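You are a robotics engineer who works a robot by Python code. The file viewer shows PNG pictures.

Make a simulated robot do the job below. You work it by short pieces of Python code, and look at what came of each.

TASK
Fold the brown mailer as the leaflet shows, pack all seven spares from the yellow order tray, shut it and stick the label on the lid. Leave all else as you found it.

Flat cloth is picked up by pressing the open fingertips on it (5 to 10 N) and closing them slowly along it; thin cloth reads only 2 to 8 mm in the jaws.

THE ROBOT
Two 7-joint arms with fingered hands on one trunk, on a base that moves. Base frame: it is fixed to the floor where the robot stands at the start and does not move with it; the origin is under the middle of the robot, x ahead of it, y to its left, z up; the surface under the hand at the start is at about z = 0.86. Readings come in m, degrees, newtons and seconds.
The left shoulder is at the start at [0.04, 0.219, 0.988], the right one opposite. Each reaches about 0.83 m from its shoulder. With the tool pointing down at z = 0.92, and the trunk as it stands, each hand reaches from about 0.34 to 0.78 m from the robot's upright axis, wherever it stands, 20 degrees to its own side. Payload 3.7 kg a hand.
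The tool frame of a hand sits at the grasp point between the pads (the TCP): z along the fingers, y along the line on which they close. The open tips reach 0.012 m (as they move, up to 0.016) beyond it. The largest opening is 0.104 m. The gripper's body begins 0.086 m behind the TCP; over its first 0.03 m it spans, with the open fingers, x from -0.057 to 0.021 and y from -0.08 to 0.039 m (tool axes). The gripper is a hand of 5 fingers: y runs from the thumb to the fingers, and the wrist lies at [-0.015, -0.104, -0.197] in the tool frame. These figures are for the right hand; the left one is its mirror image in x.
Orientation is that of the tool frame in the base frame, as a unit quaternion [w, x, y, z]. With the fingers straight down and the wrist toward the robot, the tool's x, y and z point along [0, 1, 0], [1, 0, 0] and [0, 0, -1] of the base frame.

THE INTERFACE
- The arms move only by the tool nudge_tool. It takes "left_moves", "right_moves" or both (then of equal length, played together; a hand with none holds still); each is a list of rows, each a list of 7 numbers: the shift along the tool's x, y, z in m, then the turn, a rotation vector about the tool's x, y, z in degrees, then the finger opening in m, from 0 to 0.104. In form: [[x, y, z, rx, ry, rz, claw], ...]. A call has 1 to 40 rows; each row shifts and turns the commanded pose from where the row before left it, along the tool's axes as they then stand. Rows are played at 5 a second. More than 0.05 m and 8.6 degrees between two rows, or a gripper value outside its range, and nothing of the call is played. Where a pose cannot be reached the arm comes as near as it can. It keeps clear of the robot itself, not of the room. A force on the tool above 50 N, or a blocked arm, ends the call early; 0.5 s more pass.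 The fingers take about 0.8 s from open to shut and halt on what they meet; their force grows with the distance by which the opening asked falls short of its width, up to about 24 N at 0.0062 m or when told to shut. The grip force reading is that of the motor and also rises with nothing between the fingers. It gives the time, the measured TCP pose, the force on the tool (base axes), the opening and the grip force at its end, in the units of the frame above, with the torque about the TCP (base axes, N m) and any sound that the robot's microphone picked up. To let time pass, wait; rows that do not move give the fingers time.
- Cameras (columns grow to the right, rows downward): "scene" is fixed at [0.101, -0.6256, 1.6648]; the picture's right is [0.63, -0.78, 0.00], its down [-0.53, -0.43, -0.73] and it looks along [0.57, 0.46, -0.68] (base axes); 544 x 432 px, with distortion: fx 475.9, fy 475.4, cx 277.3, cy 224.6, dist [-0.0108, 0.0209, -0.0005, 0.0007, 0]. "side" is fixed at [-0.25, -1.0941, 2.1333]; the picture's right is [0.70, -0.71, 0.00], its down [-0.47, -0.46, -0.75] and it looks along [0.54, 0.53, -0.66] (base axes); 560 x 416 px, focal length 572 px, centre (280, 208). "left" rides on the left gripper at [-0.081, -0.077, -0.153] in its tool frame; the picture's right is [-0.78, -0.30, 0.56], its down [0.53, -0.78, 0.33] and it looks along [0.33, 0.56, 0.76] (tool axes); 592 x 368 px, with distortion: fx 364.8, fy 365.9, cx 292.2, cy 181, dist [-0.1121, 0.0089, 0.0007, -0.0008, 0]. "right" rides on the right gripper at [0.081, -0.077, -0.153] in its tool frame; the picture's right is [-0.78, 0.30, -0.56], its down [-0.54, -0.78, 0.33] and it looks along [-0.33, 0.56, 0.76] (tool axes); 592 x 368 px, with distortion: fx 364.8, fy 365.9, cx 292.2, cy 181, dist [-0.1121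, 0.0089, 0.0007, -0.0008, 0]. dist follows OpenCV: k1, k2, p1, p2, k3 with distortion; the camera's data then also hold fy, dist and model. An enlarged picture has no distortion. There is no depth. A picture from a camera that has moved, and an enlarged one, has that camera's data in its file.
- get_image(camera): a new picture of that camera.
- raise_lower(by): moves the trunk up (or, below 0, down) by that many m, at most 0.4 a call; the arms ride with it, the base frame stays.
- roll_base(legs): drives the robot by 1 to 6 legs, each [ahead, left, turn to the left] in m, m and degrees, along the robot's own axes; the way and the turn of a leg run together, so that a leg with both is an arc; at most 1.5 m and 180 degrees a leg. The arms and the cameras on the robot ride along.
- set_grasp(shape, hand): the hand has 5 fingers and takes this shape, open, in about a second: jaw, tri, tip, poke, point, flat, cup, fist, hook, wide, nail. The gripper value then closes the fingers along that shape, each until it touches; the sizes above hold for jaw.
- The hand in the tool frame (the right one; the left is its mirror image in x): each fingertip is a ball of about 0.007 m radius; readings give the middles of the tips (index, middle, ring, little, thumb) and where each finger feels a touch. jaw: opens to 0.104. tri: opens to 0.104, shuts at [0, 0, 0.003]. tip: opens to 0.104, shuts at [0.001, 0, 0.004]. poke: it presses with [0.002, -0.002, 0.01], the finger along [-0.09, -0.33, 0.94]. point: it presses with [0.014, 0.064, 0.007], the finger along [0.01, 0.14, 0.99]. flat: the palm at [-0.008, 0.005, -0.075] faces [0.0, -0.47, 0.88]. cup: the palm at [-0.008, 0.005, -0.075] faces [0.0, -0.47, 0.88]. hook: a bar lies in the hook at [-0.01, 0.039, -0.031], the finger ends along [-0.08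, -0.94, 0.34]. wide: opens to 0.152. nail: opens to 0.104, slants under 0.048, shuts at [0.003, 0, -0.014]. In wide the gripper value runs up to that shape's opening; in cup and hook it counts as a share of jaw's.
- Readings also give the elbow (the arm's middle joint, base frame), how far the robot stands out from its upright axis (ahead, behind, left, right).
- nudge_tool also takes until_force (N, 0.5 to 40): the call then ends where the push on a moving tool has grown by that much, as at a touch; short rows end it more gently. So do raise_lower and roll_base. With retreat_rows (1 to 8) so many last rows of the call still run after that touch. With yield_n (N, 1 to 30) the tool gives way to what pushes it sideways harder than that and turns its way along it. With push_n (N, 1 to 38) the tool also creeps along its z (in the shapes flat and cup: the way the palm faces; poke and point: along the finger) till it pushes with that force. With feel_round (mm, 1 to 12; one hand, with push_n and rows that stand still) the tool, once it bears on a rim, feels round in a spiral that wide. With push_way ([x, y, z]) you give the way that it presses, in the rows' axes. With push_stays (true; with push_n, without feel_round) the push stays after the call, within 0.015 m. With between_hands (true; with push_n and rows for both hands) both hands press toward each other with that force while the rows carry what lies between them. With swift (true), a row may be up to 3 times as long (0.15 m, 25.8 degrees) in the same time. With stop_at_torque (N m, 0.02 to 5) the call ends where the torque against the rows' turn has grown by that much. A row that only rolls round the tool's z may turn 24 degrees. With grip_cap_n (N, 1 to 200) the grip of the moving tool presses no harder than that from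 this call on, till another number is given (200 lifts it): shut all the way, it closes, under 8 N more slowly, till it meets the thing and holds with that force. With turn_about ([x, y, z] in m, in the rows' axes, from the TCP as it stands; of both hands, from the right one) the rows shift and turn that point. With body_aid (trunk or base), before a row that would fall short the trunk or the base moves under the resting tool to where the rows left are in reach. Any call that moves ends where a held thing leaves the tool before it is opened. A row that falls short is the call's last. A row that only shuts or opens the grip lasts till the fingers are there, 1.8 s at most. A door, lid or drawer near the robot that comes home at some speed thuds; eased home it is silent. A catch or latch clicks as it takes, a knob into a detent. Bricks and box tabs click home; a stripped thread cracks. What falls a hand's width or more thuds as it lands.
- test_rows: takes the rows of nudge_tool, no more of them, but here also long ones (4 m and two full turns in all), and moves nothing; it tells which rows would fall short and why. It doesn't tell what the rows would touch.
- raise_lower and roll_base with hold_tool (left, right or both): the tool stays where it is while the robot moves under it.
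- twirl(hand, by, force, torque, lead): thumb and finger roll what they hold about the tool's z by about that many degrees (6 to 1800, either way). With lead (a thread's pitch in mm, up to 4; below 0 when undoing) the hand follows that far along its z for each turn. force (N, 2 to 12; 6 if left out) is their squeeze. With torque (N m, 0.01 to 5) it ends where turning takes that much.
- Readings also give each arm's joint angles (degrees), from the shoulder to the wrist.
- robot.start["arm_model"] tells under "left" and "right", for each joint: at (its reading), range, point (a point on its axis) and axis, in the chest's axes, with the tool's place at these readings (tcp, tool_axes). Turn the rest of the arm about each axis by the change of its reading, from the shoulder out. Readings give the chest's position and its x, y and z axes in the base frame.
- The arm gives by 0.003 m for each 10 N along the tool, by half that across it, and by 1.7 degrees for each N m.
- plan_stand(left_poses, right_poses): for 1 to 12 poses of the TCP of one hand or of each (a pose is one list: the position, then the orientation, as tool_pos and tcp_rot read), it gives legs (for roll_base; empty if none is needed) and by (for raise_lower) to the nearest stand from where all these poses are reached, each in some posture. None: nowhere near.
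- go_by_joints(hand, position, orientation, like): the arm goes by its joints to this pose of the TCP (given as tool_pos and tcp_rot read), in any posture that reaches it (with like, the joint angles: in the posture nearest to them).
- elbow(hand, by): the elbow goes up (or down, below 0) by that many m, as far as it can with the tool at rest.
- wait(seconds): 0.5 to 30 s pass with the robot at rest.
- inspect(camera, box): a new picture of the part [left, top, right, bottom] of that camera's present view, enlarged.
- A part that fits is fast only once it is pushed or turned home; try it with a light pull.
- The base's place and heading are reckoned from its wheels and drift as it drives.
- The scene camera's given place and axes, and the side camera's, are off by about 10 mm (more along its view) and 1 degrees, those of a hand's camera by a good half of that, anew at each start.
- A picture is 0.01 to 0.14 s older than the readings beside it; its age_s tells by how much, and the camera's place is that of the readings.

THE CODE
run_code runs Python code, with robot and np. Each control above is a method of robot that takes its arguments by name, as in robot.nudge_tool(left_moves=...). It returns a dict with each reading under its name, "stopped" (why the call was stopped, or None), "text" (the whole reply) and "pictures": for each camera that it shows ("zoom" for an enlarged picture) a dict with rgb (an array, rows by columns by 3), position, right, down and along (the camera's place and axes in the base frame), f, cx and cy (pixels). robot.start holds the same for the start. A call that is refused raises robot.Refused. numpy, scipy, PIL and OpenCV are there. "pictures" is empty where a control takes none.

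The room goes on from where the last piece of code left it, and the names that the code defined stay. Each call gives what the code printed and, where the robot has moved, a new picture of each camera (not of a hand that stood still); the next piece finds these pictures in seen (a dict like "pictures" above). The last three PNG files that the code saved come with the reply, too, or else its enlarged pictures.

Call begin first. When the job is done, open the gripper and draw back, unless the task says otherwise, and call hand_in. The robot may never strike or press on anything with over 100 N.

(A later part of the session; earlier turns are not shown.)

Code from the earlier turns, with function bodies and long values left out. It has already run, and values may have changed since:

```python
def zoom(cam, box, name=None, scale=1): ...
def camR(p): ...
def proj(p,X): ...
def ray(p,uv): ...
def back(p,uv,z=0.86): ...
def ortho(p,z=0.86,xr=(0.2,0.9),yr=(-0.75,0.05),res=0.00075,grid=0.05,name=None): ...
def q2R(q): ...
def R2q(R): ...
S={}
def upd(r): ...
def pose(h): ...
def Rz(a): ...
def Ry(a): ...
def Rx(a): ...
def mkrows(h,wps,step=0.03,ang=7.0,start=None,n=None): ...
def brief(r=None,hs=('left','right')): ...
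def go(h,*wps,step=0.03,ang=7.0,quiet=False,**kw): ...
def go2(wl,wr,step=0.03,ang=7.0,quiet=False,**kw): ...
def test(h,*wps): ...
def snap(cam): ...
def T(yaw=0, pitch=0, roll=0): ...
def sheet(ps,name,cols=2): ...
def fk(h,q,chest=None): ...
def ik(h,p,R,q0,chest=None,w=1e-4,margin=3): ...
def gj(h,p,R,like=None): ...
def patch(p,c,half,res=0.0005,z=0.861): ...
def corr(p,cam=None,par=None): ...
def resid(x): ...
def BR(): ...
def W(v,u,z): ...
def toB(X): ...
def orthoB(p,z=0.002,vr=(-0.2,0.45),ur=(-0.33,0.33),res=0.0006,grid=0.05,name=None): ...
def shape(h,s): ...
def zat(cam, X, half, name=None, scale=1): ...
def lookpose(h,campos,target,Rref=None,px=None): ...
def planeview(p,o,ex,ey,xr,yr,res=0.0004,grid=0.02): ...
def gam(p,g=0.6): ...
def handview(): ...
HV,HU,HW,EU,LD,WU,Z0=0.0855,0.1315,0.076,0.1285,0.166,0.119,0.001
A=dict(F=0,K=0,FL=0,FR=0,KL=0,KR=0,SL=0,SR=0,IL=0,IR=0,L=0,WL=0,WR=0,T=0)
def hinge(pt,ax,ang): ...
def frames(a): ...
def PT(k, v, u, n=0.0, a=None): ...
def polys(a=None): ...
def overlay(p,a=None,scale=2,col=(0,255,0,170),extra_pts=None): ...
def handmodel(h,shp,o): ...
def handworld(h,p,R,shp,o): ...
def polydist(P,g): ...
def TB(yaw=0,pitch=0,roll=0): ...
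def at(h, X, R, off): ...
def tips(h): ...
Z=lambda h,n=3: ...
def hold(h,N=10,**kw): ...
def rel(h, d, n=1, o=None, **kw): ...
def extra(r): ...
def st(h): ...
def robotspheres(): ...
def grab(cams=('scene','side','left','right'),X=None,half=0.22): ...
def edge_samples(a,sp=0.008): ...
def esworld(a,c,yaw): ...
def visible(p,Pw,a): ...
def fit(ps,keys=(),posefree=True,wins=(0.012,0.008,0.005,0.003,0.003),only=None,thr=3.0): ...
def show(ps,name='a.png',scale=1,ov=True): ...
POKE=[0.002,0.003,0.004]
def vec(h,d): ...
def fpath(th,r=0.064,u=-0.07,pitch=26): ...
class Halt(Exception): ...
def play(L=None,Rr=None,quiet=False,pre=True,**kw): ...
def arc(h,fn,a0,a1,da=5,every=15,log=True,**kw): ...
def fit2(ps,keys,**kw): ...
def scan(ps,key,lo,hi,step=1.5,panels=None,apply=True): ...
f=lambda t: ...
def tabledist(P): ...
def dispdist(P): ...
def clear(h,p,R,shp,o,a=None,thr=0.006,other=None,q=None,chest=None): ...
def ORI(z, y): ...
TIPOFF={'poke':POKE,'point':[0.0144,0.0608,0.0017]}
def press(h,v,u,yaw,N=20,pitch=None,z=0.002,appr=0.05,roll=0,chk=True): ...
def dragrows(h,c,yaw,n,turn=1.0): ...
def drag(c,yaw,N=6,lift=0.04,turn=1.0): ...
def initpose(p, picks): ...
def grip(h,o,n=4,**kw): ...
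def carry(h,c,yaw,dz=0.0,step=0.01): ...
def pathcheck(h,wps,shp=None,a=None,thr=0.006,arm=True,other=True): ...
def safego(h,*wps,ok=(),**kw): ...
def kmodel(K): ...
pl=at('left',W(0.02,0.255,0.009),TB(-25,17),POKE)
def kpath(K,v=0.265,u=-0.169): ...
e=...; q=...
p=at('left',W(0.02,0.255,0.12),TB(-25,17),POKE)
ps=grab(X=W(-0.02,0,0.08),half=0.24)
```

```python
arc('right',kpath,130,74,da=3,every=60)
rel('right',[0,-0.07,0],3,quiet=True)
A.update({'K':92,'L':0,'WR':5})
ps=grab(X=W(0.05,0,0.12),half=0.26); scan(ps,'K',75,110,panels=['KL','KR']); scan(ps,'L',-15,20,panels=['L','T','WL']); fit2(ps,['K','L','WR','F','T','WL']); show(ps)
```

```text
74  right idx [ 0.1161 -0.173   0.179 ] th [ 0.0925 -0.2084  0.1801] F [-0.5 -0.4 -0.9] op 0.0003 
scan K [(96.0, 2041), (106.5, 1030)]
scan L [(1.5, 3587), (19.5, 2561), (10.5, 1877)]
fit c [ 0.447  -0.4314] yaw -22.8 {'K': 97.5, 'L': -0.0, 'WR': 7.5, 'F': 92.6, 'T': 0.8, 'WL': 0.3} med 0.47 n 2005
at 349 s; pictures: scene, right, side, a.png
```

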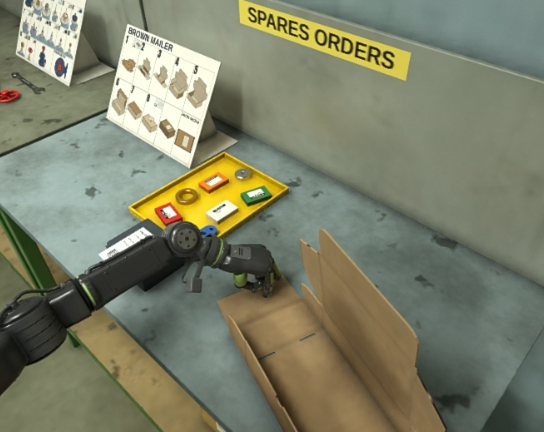

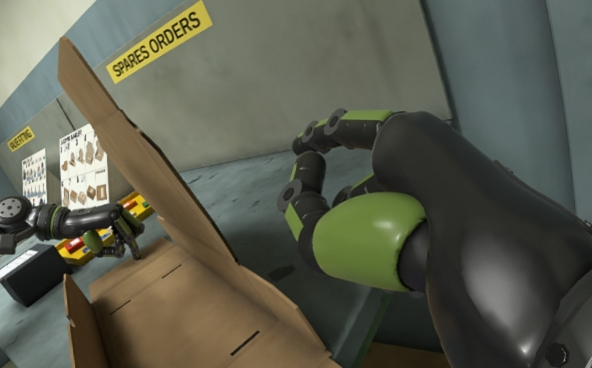

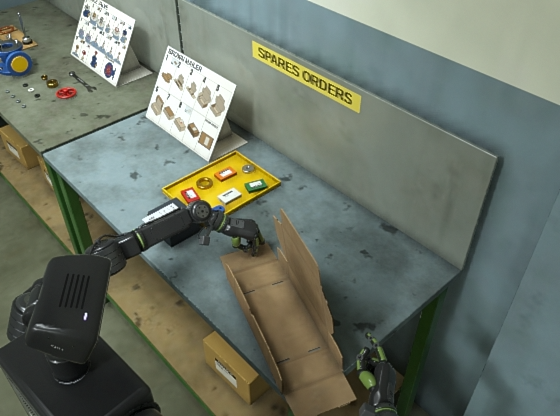

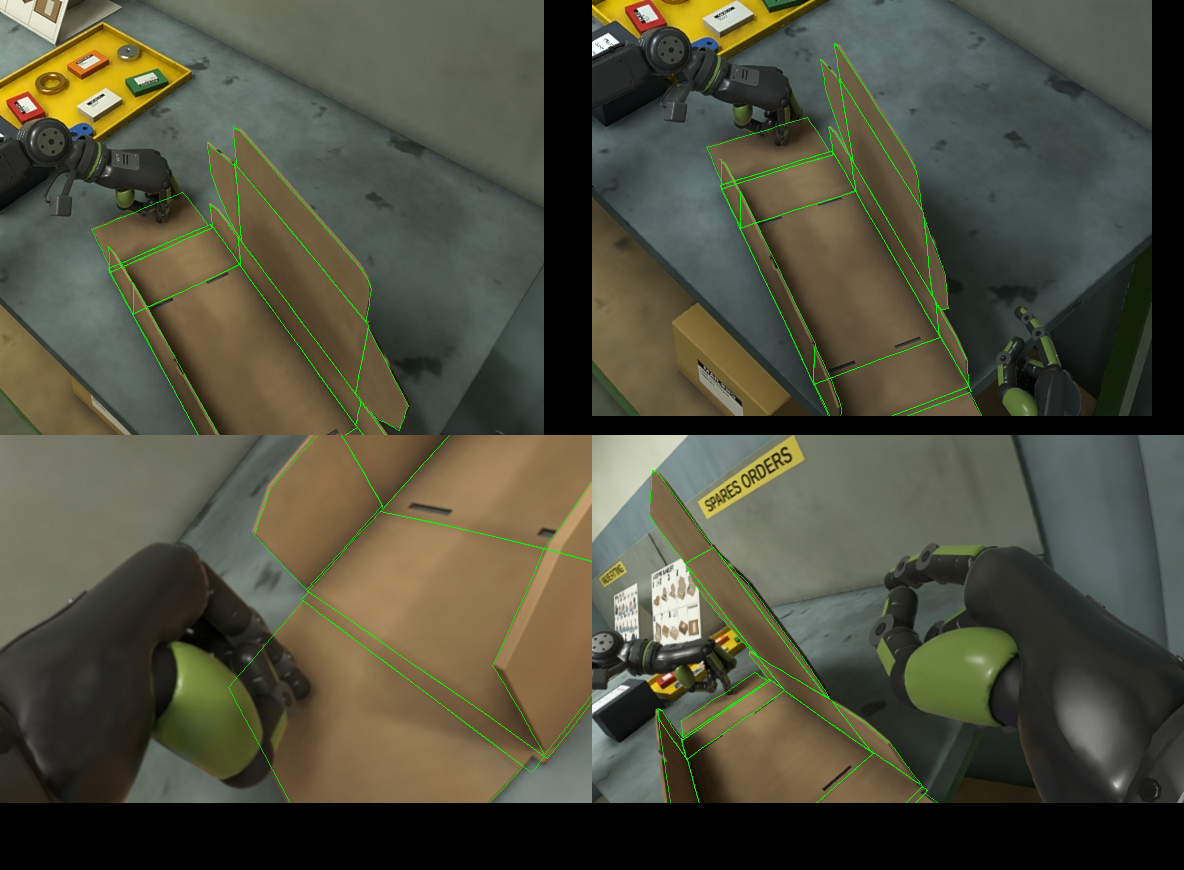

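```python
PNT=TIPOFF['point']; A['T']=A['WL']=0
def earpath(h,key,th,r=0.06,z=0.04,yaw=90,pitch=20,n=-0.0095):
    s=1 if key[1]=='L' else -1; sv=1 if key[0]=='K' else -1
    return at(h,PT(key,sv*(HV+z),s*(EU+r),n,{key:th}),TB(-s*yaw,pitch),PNT)
A0=dict(A); A['F']=A['K']=89
for h,key,yaw in(('right','FR',75),('right','KR',85),('left','FL',60),('left','KL',75)):
    q=[60,40,-50,90,70,-50,0]
    for th in(-8,0,30,60,90,110,132):
        p=earpath(h,key,th,yaw=yaw); q,e=ik(h,*p,q); print(key,th,q.round(0),round(e,4),clear(h,*p,'point',0,{key:max(th,0)},q=q,thr=0.008))
A.update(A0)
```

```text
FR -8 [ 41.  87. -65. 131.  89. -18. -19.] 0.0 {}
FR 0 [ 42.  87. -65. 130.  93. -18. -23.] 0.0 {'index-FR': 1.0}
FR 30 [ 43.  83. -63. 123. 100. -22. -30.] 0.0 {'index-FR': 1.0}
FR 60 [ 46.  77. -62. 118.  98. -26. -27.] 0.0 {'index-FR': 1.1}
FR 90 [ 49.  71. -63. 115.  91. -29. -21.] 0.0 {'index-FR': 1.3}
FR 110 [ 50.  67. -64. 115.  85. -30. -15.] 0.0 {'index-FR': 1.5}
FR 132 [ 51.  64. -64. 116.  77. -32.  -7.] 0.0 {'index-FR': 1.7}
KR -8 [ 45.  47. -29.  69. 103. -71. -64.] 0.0 {'index-KR': 7.9}
KR 0 [ 43.  48. -29.  72. 104. -70. -62.] 0.0 {'index-KR': -0.3}
KR 30 [ 38.  52. -27.  82. 104. -66. -58.] 0.0 {'index-KR': 1.7}
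KR 60 [ 35.  53. -28.  90. 102. -62. -52.] 0.0 {'index-KR': 1.5}
KR 90 [ 36.  51. -30.  93.  98. -60. -47.] 0.0 {'index-KR': 1.2}
KR 110 [ 38.  48. -32.  92.  95. -59. -45.] 0.0 {'index-KR': 1.1, 'palm-WR': 6.7}
KR 132 [ 41.  45. -34.  89.  93. -60. -44.] 0.0 {'index-KR': 1.0, 'f1-WR': -0.2, 'f2-WR': -4.4, 'palm-WR': -9.8}
FL -8 [ 52.  40. -32.  61. 106. -87. -77.] 0.0 {}
FL 0 [ 53.  38. -33.  58. 105. -88. -78.] 0.0 {'index-FL': 1.0}
FL 30 [ 59.  33. -35.  48. 103. -88. -81.] 0.0 {'index-FL': 1.1}
FL 60 [ 62.  29. -36.  43. 101. -87. -81.] 0.0 {'index-FL': 1.2}
FL 90 [ 61.  27. -37.  47. 100. -84. -78.] 0.0 {'index-FL': 1.4}
FL 110 [ 58.  27. -36.  54. 100. -82. -73.] 0.0 {'index-FL': 1.6}
FL 132 [ 55.  29. -37.  62.  99. -79. -69.] 0.0 {'index-FL': 1.8}
KL -8 [  80.   11.  -61.    8.  116.  -76. -106.] 0.1019 {'index-KL': 4.7, 'thumb-KL': 5.7}
KL 0 [  80.   12.  -61.    8.  116.  -77. -106.] 0.0979 {'index-KL': -3.1, 'thumb-KL': 7.3}
KL 30 [  80.   13.  -62.    8.  118.  -82. -106.] 0.0791 {'index-KL': 1.8}
KL 60 [  80.   13.  -64.    8.  120.  -86. -106.] 0.0583 {'index-KL': 1.6}
KL 90 [  79.   11.  -65.    8.  121.  -88. -105.] 0.0411 {'index-KL': 1.3}
KL 110 [  79.   10.  -65.    8.  121.  -88. -104.] 0.0343 {'index-KL': 1.2}
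KL 132 [  79.    8.  -65.    8.  121.  -87. -102.] 0.0326 {'index-KL': 1.1, 'f2-WL': 6.7, 'palm-WL': 2.6}
at 349 s; pictures: none, as the robot has not moved
```

```python
p=at('left',W(0.0,0.05,0.13),TB(-60,12),POKE)
safego('left',(pose('left')[0]+[0,0,0.11],None),p,ok=('index-IL','index-table'),quiet=True)
press('left',0.0,0.05,-60,25,pitch=12,appr=0.03)
def kw(th): return at('right',PT('K',HV+0.05,-0.10,0.0095,{'K':th}),TB(45,22),PNT)
p0=kw(108)
safego('right',(pose('right')[0]+BR()@[-0.08,-0.03,0.03],None),(p0[0]+BR()@[-0.03,-0.04,0.07],p0[1]),p0,quiet=True)
arc('right',kw,108,83,da=4,every=28)
rel('right',[-0.03,-0.01,0.01],3,quiet=True)
A['K']=88; ps=grab(X=W(0.05,0,0.12),half=0.26); fit2(ps,['K','L','F']); show(ps)
```

```text
pathcheck left {'f2-WL': 4.7, 'palm-WL': 2.5, 'palm-L': 2.6}
  left idx [0.0013 0.0511 0.0102] th [-0.0073  0.0604  0.0515] F [-2.6 -0.3 23.1] op 0.0 [[-0.0055, 0.0031, 0.0101], None, None, None, None]
pathcheck right {}
  83  right idx [ 0.0788 -0.0993  0.0541] th [ 0.048  -0.1237  0.067 ] F [-0.4 -0.9  0.4] op 0.0959 [[0.0098, 0.0685, 0.0054], None, None, None, None]
fit c [ 0.448  -0.4287] yaw -22.9 {'K': 85.8, 'L': -1.2, 'F': 92.7} med 0.47 n 1127
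at 364 s; pictures: scene, right, left, side, a.png
```

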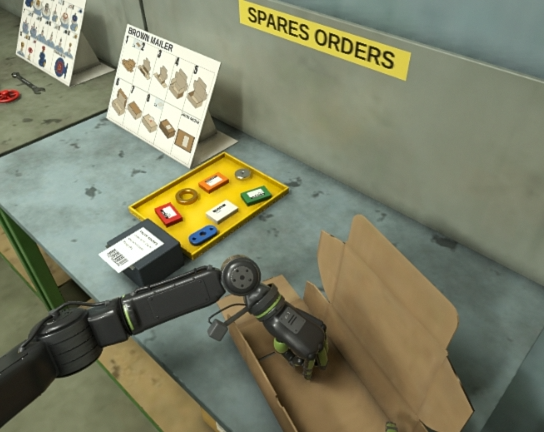

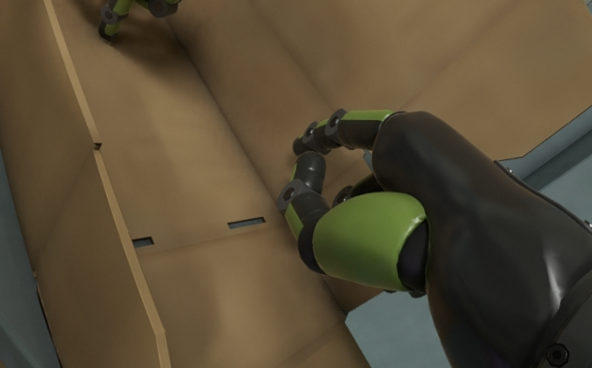

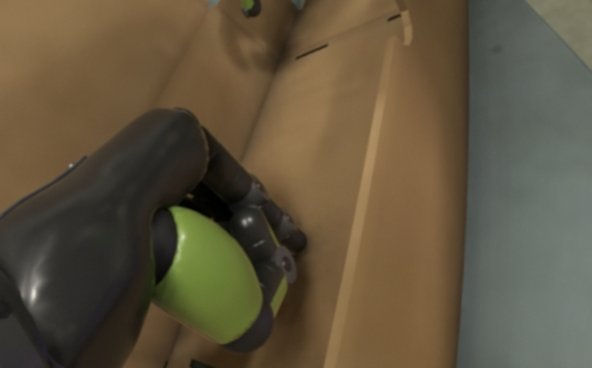

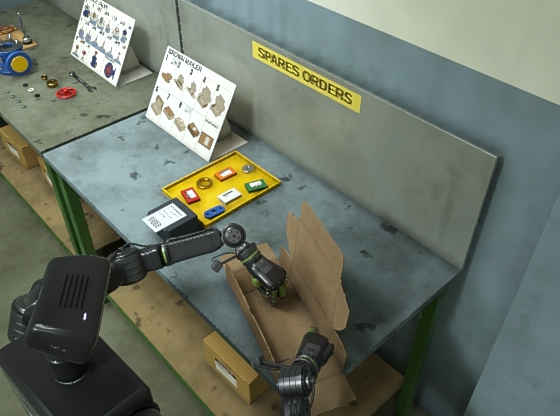

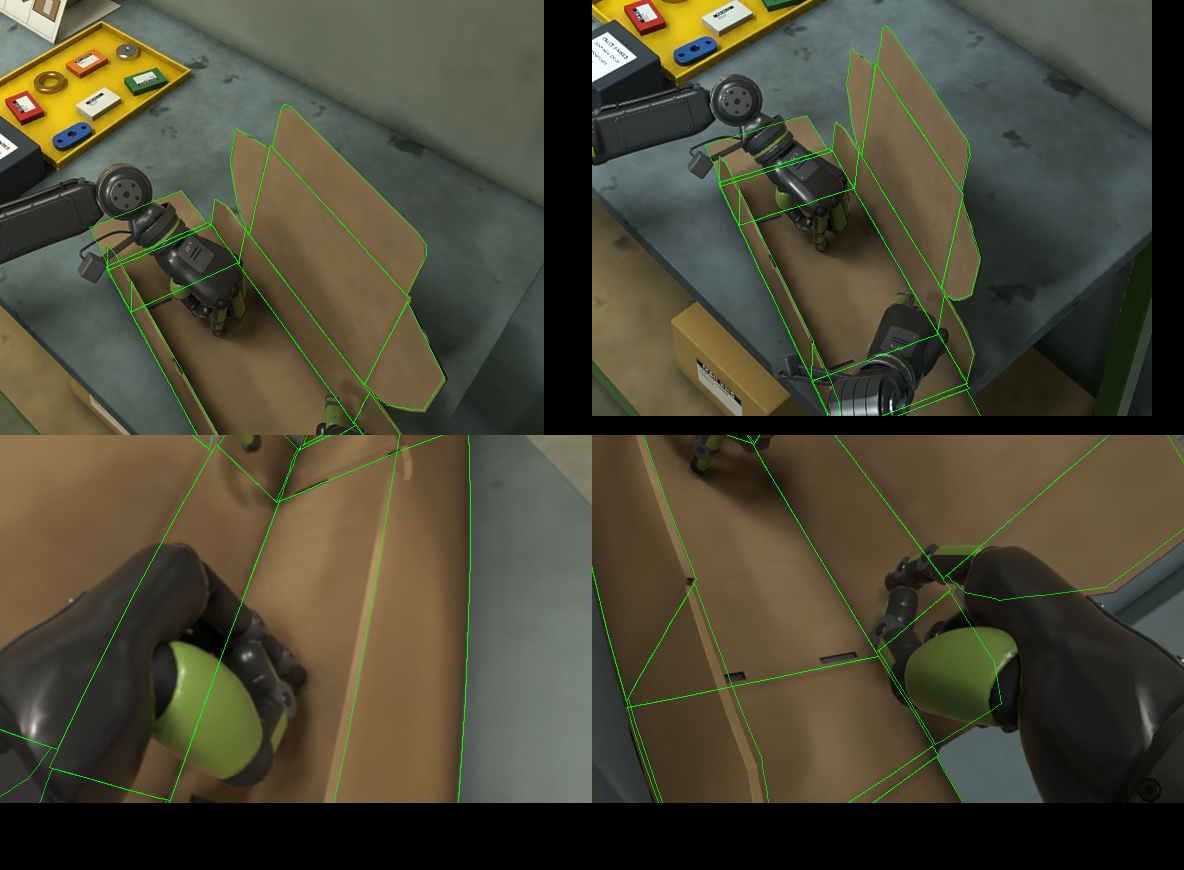

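```python
A['F']=91.5
def ekr(th): return earpath('right','KR',th,r=0.062,z=0.038,yaw=float(np.interp(th,[30,132],[88,50])))
p0=ekr(-10); p1=(p0[0]+BR()@[0,-0.045,0],p0[1])
safego('right',(pose('right')[0]+BR()@[-0.02,-0.13,0.0],None),(p1[0]+BR()@[-0.05,0,0],p1[1]),p1,p0,quiet=True)
for th in(60,100,132): print(clear('right',*ekr(th),'point',0,{'KR':th},thr=0.008,other=('left',*pose('left'),'poke',0)))
arc('right',ekr,-10,130,da=7,every=35)
A['KR']=130; ps=grab(X=W(0.0,-0.05,0.06),half=0.18); fit2(ps,['K','L','F','KR']); show(ps)
```

```text
pathcheck right {}
{'index-KR': 1.6, 'hands index/f0': 189.0}
{'index-KR': 1.3, 'hands index/f0': 148.0}
{'index-KR': 1.2, 'hands index/f0': 116.0}
  25  right idx [ 0.0713 -0.1911  0.0424] th [ 0.0638 -0.229   0.057 ] F [ 0.  -0.5 -0.2] op 0.0959 [[0.0193, 0.0647, 0.0028], None, None, None, None]
  60  right idx [ 0.0399 -0.1681  0.0463] th [ 0.0269 -0.2054  0.0595] F [ 0.8 -2.5  0.2] op 0.0 [[0.0185, 0.0687, 0.0048], None, None, None, None]
  95  right idx [ 0.0255 -0.1339  0.0449] th [ 0.0035 -0.167   0.0603] F [-0.6 -0.9  0.5] op 0.0 [[0.0189, 0.067, 0.0059], None, None, None, None]
 130  right idx [ 0.0344 -0.0954  0.0438] th [ 0.0065 -0.1228  0.0579] F [-0.3  0.2 -0.5] op 0.0961 [[0.01, 0.0676, 0.0048], None, None, None, None]
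fit c [ 0.4479 -0.4295] yaw -22.9 {'K': 91.4, 'L': -4.6, 'F': 92.7, 'KR': 132.8} med 0.43 n 924
at 374 s; pictures: scene, right, side, a.png
```

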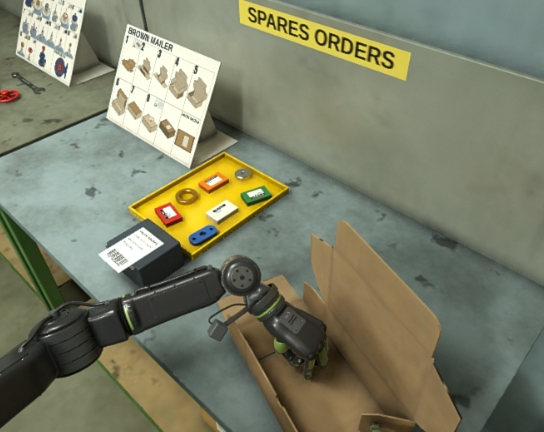

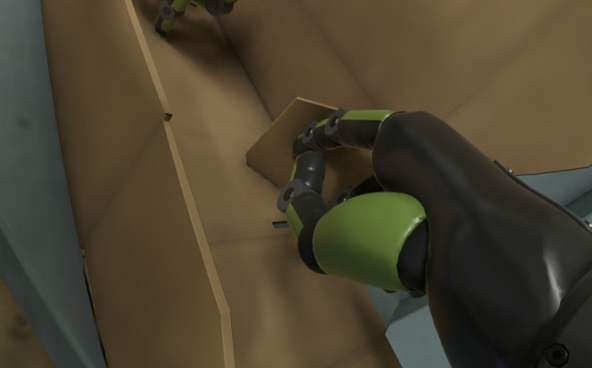

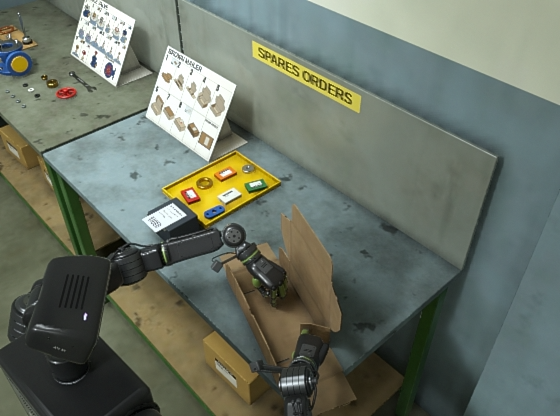

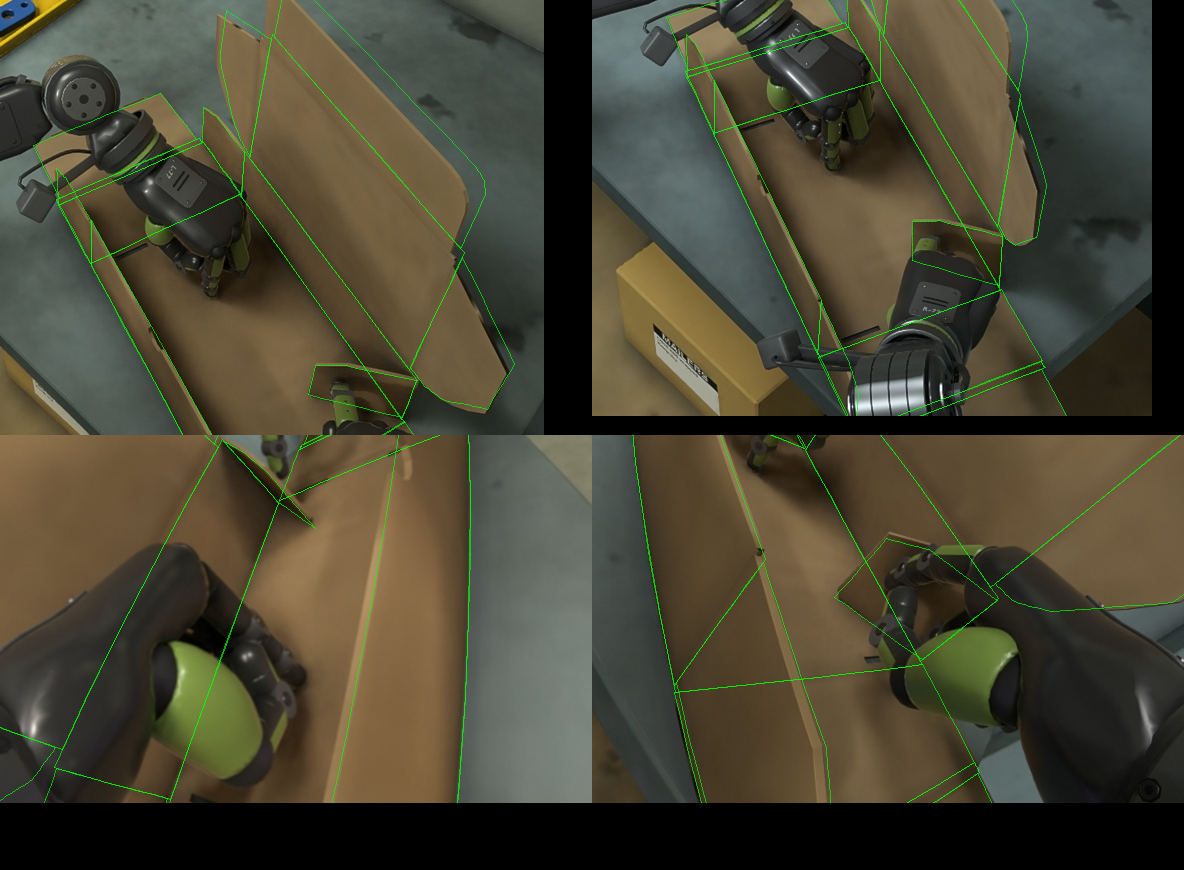

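```python
A['K']=90.5;A['L']=0
arc('right',ekr,130,78,da=7,log=False)
rel('right',[0,-0.03,0],2,quiet=True)
A['KR']=95; ps=grab(X=W(0.0,-0.05,0.06),half=0.18); scan(ps,'KR',75,125); 
def efr(th): return earpath('right','FR',th,r=0.06,z=0.038,yaw=float(np.interp(th,[0,132],[65,85])))
A['F']=91
p0=efr(-10); p1=(p0[0]+BR()@[0,-0.045,0],p0[1])
safego('right',(pose('right')[0]+BR()@[0,-0.02,0.07],None),(p1[0]+[0,0,0.07],p1[1]),p1,p0,quiet=True)
for th in(60,100,132): print(clear('right',*efr(th),'point',0,{'FR':th},thr=0.008,other=('left',*pose('left'),'poke',0)))
arc('right',efr,-10,131,da=7,every=35)
A['FR']=131; ps=grab(X=W(0.0,-0.05,0.06),half=0.18); scan(ps,'FR',110,150)
arc('right',efr,131,78,da=7,log=False)
rel('right',[0,-0.04,0.03],2,quiet=True)
A['FR']=95; ps=grab(X=W(0.0,-0.05,0.06),half=0.18); scan(ps,'FR',75,125); fit2(ps,['K','L','F','KR','FR']); show(ps)
```

```text
scan KR [(90.0, 1152)]
pathcheck right {}
{'index-FR': 1.1, 'hands index/f0': 197.0}
{'index-FR': 1.4, 'hands index/f0': 156.0}
{'index-FR': 1.6, 'hands index/index': 127.0}
  25  right idx [-0.0715 -0.1857  0.0435] th [-0.0893 -0.2209  0.0571] F [-3.6  0.   0.6] op 0.0958 [[0.0119, 0.0681, 0.0047], None, None, None, None]
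  60  right idx [-0.0409 -0.1631  0.0427] th [-0.0562 -0.2039  0.0558] F [-7.3 -4.5  0.3] op 0.0 [[0.0119, 0.0734, 0.0034], None, None, None, None]
  95  right idx [-0.0259 -0.1384  0.0517] th [-0.0383 -0.175   0.0635] F [ -7.9 -16.3  10.1] op 0.0959 [[0.009, 0.0661, 0.0041], None, None, None, None]
Traceback (most recent call last):
  File "code59", line 11, in <module>
    arc('right',efr,-10,131,da=7,every=35)
    ~~~^^^^^^^^^^^^^^^^^^^^^^^^^^^^^^^^^^^
  File "code34", line 8, in arc
    play(rows if h=='left' else None,rows if h=='right' else None,quiet=True,**kw)
    ~~~~^^^^^^^^^^^^^^^^^^^^^^^^^^^^^^^^^^^^^^^^^^^^^^^^^^^^^^^^^^^^^^^^^^^^^^^^^^
  File "code32", line 14, in play
    if 'every row is in reach' not in t: raise Halt(t[:400])
                                         ^^^^^^^^^^^^^^^^^^^
Halt: right hand would fall short: row 1, 3, 5 (row 1: joint 1, 5 at its end (1 is at the shoulder); short by 0.008 m and 1.0 degrees; another posture of the arm reaches the last pose; with body_aid the robot looks for a place from which the rows are in reach)
right fingertips at the last pose, as now bent (base frame): [[0.38, -0.506, 0.903], [0.36, -0.59, 0.931], [0.372, -0.602, 0.936], [0.383, -0.608
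at 387 s; pictures: scene, right, left, side, 533_zoom.png, 534_zoom.png
```

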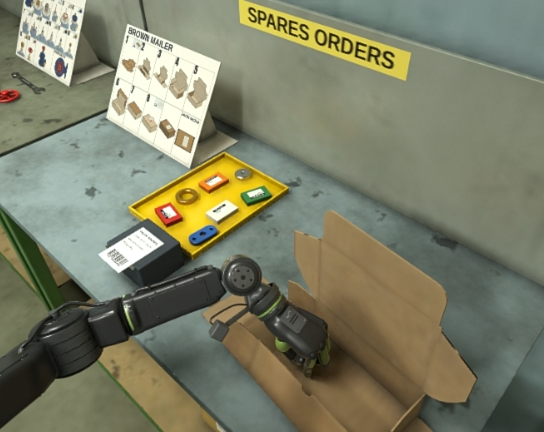

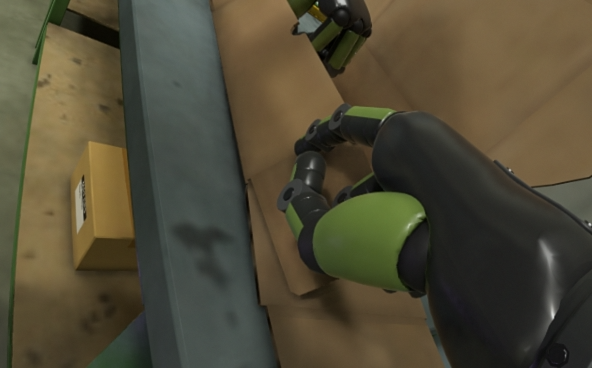

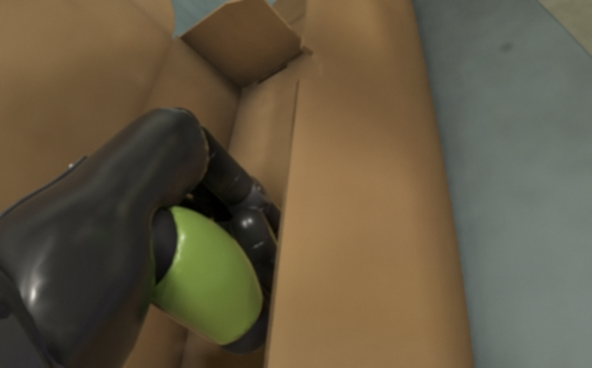

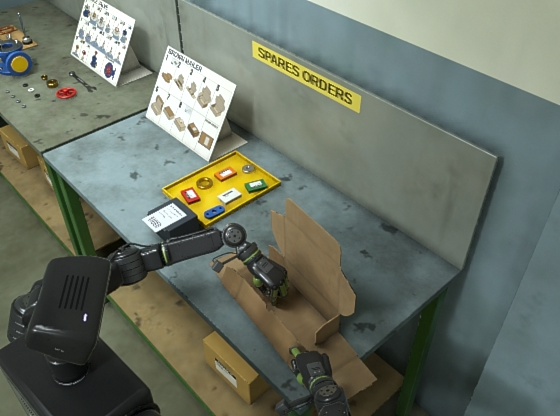

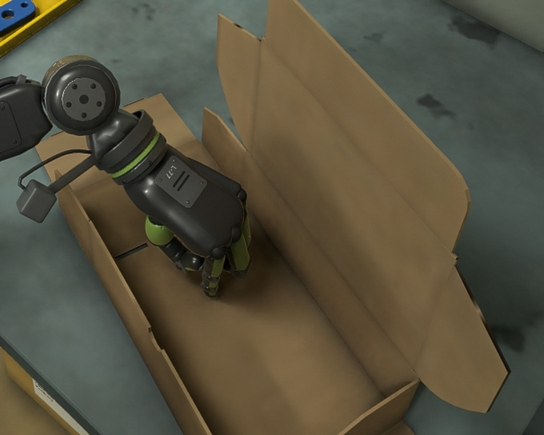

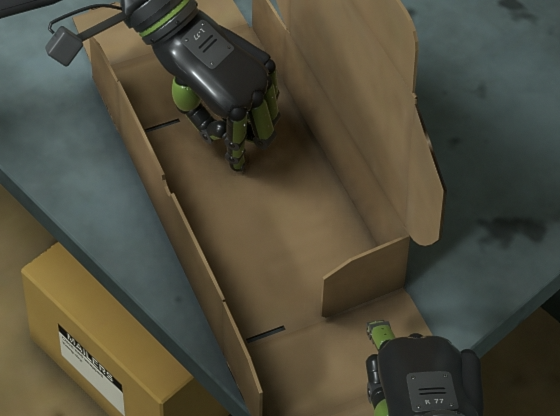

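```python
brief()
for i in range(3):
    rel('right',[-0.022,-0.012,0.004],3,quiet=True,pre=False); st('right')
rel('right',[-0.01,-0.02,0.02],2,quiet=True,pre=False); brief()
A['FR']=10;A['F']=98;A['KR']=90
ps=grab(X=W(0.0,-0.05,0.06),half=0.2); show(ps,ov=False)
```

```text
left p [ 0.4734 -0.3827  0.8737] F [ 9.3  2.8 25.2] M [-0.1   0.06  0.06] op 0.0 gf 0.0 q [ 65.  20. -57.  60.  98. -66. -58.]
  right p [ 0.35   -0.6015  0.8872] F [-13.6 -11.9  10.1] M [ 0.78 -0.49  0.5 ] op 0.0959 gf 0.1 q [-69. 115.  43. 112. 162. -12. -80.]
  right idx [-0.0405 -0.1428  0.0471] th [-0.0556 -0.1822  0.0599] F [-0.1 -6.   0.9] op 0.0001 [[0.0074, 0.0714, 0.0038], None, None, None, None]
  right idx [-0.0671 -0.1543  0.0515] th [-0.0792 -0.1924  0.0651] F [ 0.2 -0.1  0.6] op 0.0001 
  right idx [-0.0906 -0.1646  0.0528] th [-0.1028 -0.2028  0.0664] F [-0.4  0.6 -0.2] op 0.0001 
  left p [ 0.4721 -0.3801  0.8722] F [ 0.8  7.5 25.5] M [-0.14  0.09 -0.03] op 0.0 gf 0.0 q [ 65.  20. -57.  60.  98. -67. -58.]
  right p [ 0.2635 -0.6185  0.9111] F [ 0.1  0.2 -0.6] M [ 0.    0.01 -0.02] op 0.0001 gf 0.1 q [-28. 105.   6. 130. 139. -12. -59.]
at 391 s; pictures: scene, right, side, a.png
```

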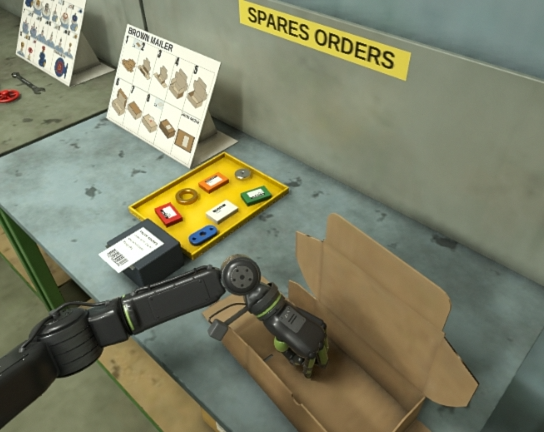

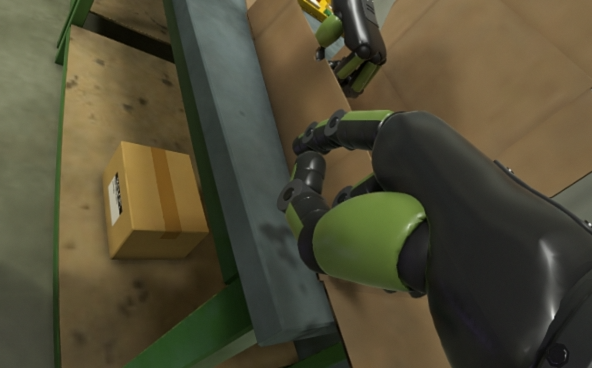

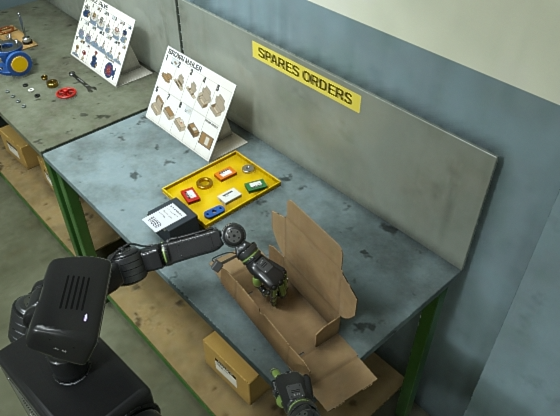

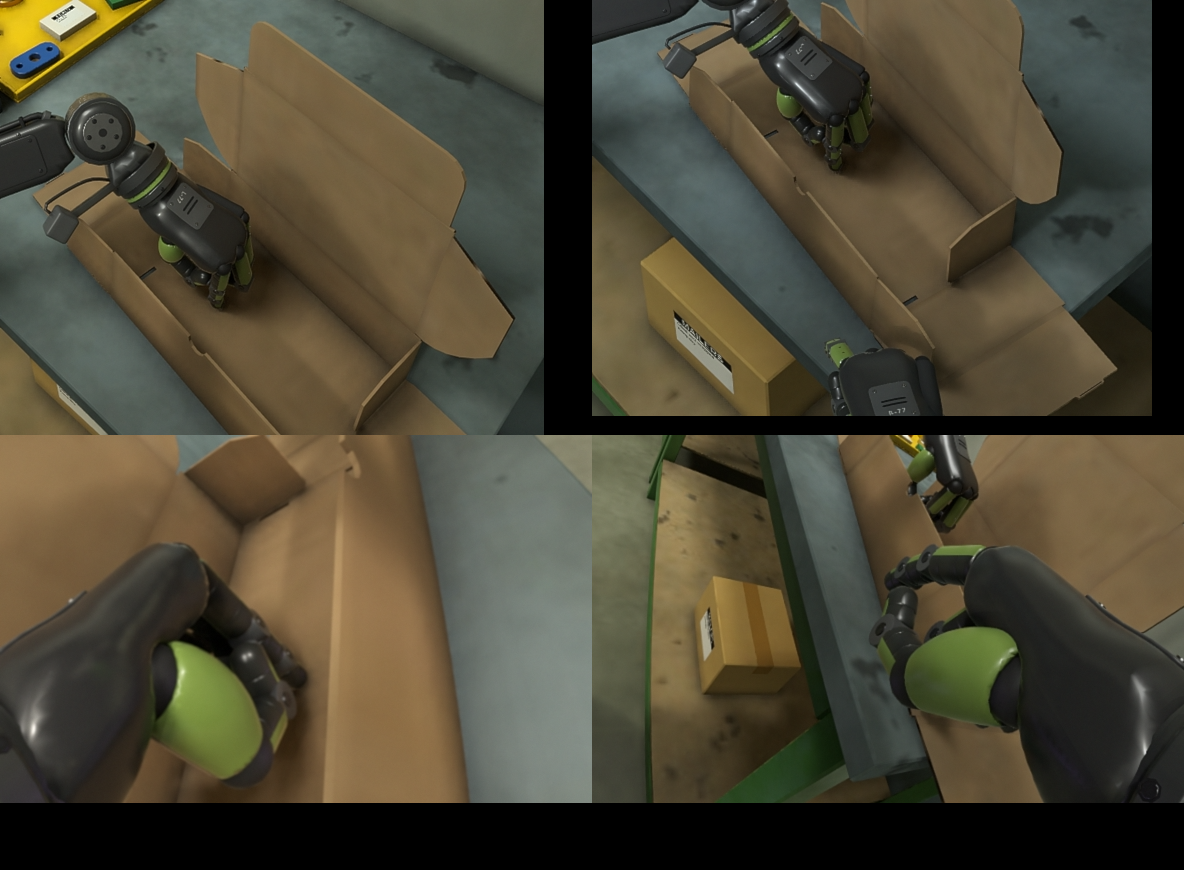

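```python
initpose(ps[1],[('IR',0.079,-0.292,(1117-592,369)),('base',HV,-HU,(1012-592,246))])
A['F']=108
fit2(ps,[],only=['SR','IR','base','K','KL','L','T','WL','KR'],wins=(0.008,0.005,0.003)); scan(ps,'F',90,125,panels=['F','FL']); scan(ps,'FR',-10,40); fit2(ps,['K','L','F','KR','FR','SR','WR']); show(ps)
rel('right',[-0.0,-0.06,0.10],4,quiet=True)
p=(W(-0.05,-0.33,0.17),TB(55,15)); q,e=ik('right',*p,[55,55,-55,100,80,-40,-10]); print(q,e)
gj('right',*p,q)
```

```text
init {'c': array([ 0.4654, -0.4314,  0.86  ]), 'yaw': np.float64(-11.290872564851826)} 0.47844613204642883
fit c [ 0.4655 -0.4315] yaw -11.3 {} med 0.59 n 705
scan F [(99.0, 3933), (105.0, 2782)]
scan FR [(5.0, 204), (-5.5, 159), (26.0, -10)]
fit c [ 0.4655 -0.4314] yaw -11.5 {'K': 91.0, 'L': -1.0, 'F': 98.5, 'KR': 87.6, 'FR': 4.7, 'SR': 1.0, 'WR': 7.1} med 0.45 n 1151
[ 59.1346  83.5745 -45.222  105.4633 111.9286 -56.5808 -26.388 ] 2.5400557001397137e-06
  right p [ 0.3503 -0.7443  1.0295] F [-0.6 -0.3 -0.6] M [0.01 0.02 0.04] op 0.0001 gf 0.0 q [ 52.  83. -38. 106. 111. -57. -26.]
at 394 s; pictures: scene, right, side, a.png
```

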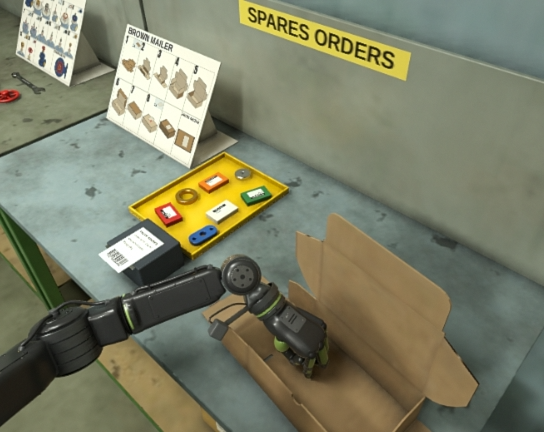

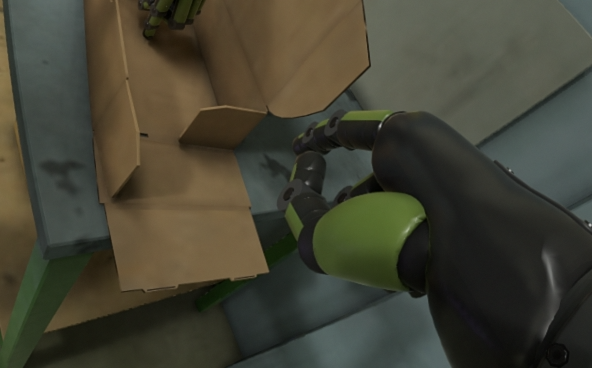

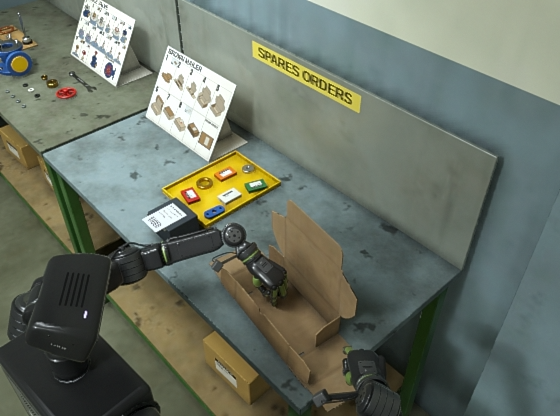

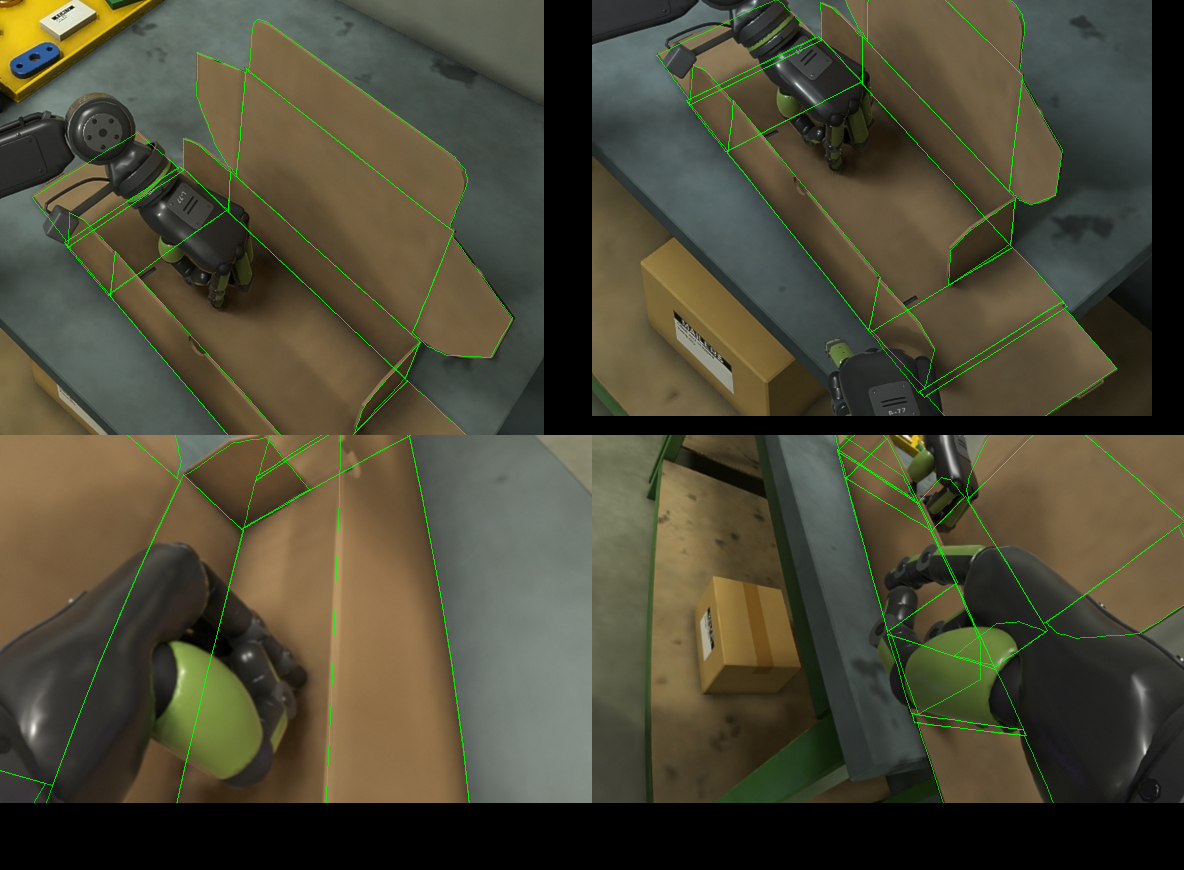

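```python
r=upd(robot.elbow(hand='right',by=-0.10)); extra(r); brief(hs=['right']); print(S['right_elbow'])
zat('right',W(-0.07,-0.19,0.0),0.04,'a.png',2)
def fw(th): return at('right',PT('F',-HV-0.052,-0.11,0.0095,{'F':th}),TB(88,22),PNT)
for th in(115,98,80): print(clear('right',*fw(th),'point',0,{'F':min(th,98)},thr=0.008))
```

```text
right p [ 0.35   -0.7441  1.0294] F [-0.4  0.4  0.5] M [-0.03  0.03 -0.01] op 0.0001 gf 0.1 q [ 31.  63.   1. 106.  94. -80. -21.]
[0.0219, -0.9142, 1.0176]
{'thumb-FR': 7.8}
{'index-F': -2.4, 'index-FR': -2.6, 'thumb-FR': -6.9}
{'index-F': 1.9, 'index-FR': 4.5, 'thumb-FR': -2.3}
at 396 s; pictures: scene, side, a.png
```

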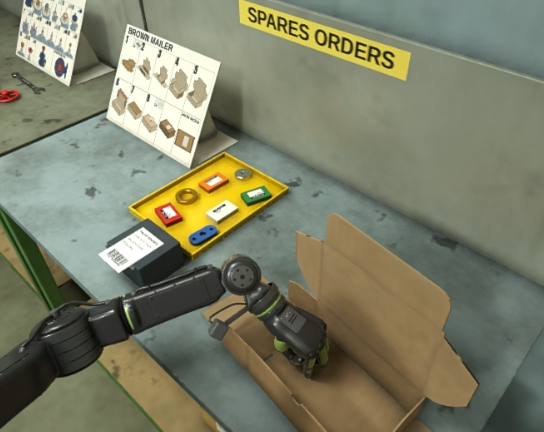

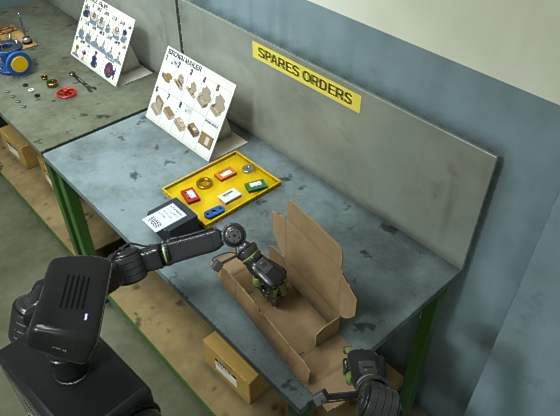

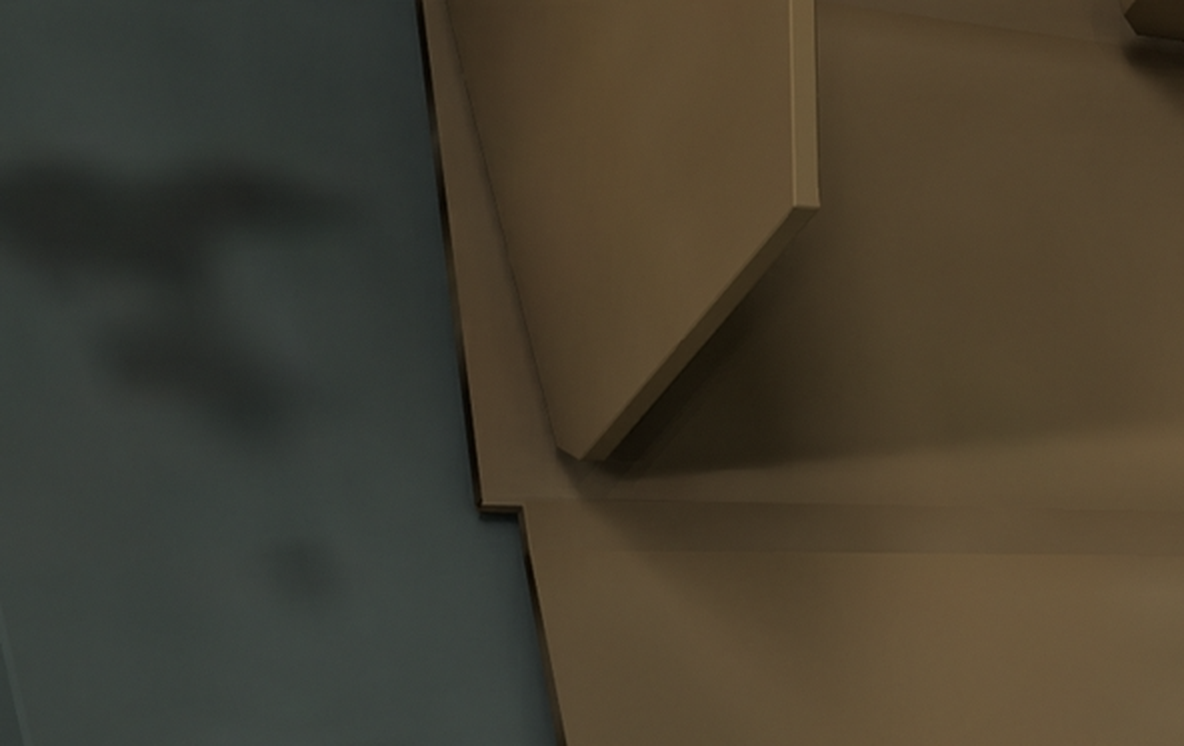

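```python
def fw(th): return at('right',PT('F',-HV-0.063,-0.10,0.009,{'F':th}),TB(45,-3),PNT)
for th in(112,98,80): print(clear('right',*fw(th),'point',0,{'F':min(th,98)},thr=0.008,other=('left',*pose('left'),'poke',0)))
p0=fw(112)
safego('right',(p0[0]+[0,0,0.05],p0[1]),p0,quiet=True)
arc('right',fw,112,80,da=4,every=32)
go('right',fw(92),quiet=True); rel('right',[0,0,0.05],2,quiet=True)
A['F']=84; ps=grab(X=W(0.0,-0.05,0.06),half=0.2); scan(ps,'F',70,100,panels=['F','FL']); fit2(ps,['F','FR','KR']); show(ps); brief()
```

```text
{'thumb-F': 1.0, 'thumb-FR': 6.6, 'hands index/index': 132.0}
{'index-F': -2.9, 'hands index/index': 136.0}
{'index-F': 1.4, 'hands index/index': 144.0}
pathcheck right {'thumb-F': 1.1}
Traceback (most recent call last):
  File "code63", line 5, in <module>
    safego('right',(p0[0]+[0,0,0.05],p0[1]),p0,quiet=True)
    ~~~~~~^^^^^^^^^^^^^^^^^^^^^^^^^^^^^^^^^^^^^^^^^^^^^^^^
  File "code49", line 22, in safego
    if bad: raise Halt('unsafe %s'%bad)
            ^^^^^^^^^^^^^^^^^^^^^^^^^^^
Halt: unsafe {'thumb-F': 1.1}
at 396 s; pictures: none, as the robot has not moved
```

```python
def fv(v): return at('right',W(v,-0.10,0.068),TB(45,-3),PNT)
p0=fv(-0.058)
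safego('right',(p0[0]+[0,0,0.05],p0[1]),p0,quiet=True)
go('right',fv(-0.0885),step=0.006,quiet=True); st('right')
go('right',fv(-0.072),quiet=True); rel('right',[0,0,0.05],2,quiet=True)
A['F']=84; ps=grab(X=W(0.0,-0.05,0.06),half=0.2); scan(ps,'F',70,100,panels=['F','FL']); fit2(ps,['F','FR','KR']); show(ps); brief()
```

```text
pathcheck right {}
  right idx [-0.0872 -0.1     0.0694] th [-0.1125 -0.1175  0.0987] F [0.8 0.1 0.3] op 0.0963 [[0.017, 0.0586, -0.0006], None, None, None, None]
scan F [(89.5, 3460), (73.0, 2855)]
fit c [ 0.4655 -0.4321] yaw -11.5 {'F': 88.6, 'FR': 5.6, 'KR': 88.5} med 0.46 n 1073
  left p [ 0.472  -0.3799  0.8722] F [-0.3  7.5 25.3] M [-0.16  0.11 -0.02] op 0.0 gf 0.1 q [ 65.  20. -57.  60.  98. -67. -58.]
  right p [ 0.3312 -0.5583  0.9838] F [-0.7  0.5  0.5] M [0.01 0.01 0.  ] op 0.0963 gf 0.0 q [ 56.  40. -36. 121.  64. -98.  25.]
at 402 s; pictures: scene, right, side, a.png
```

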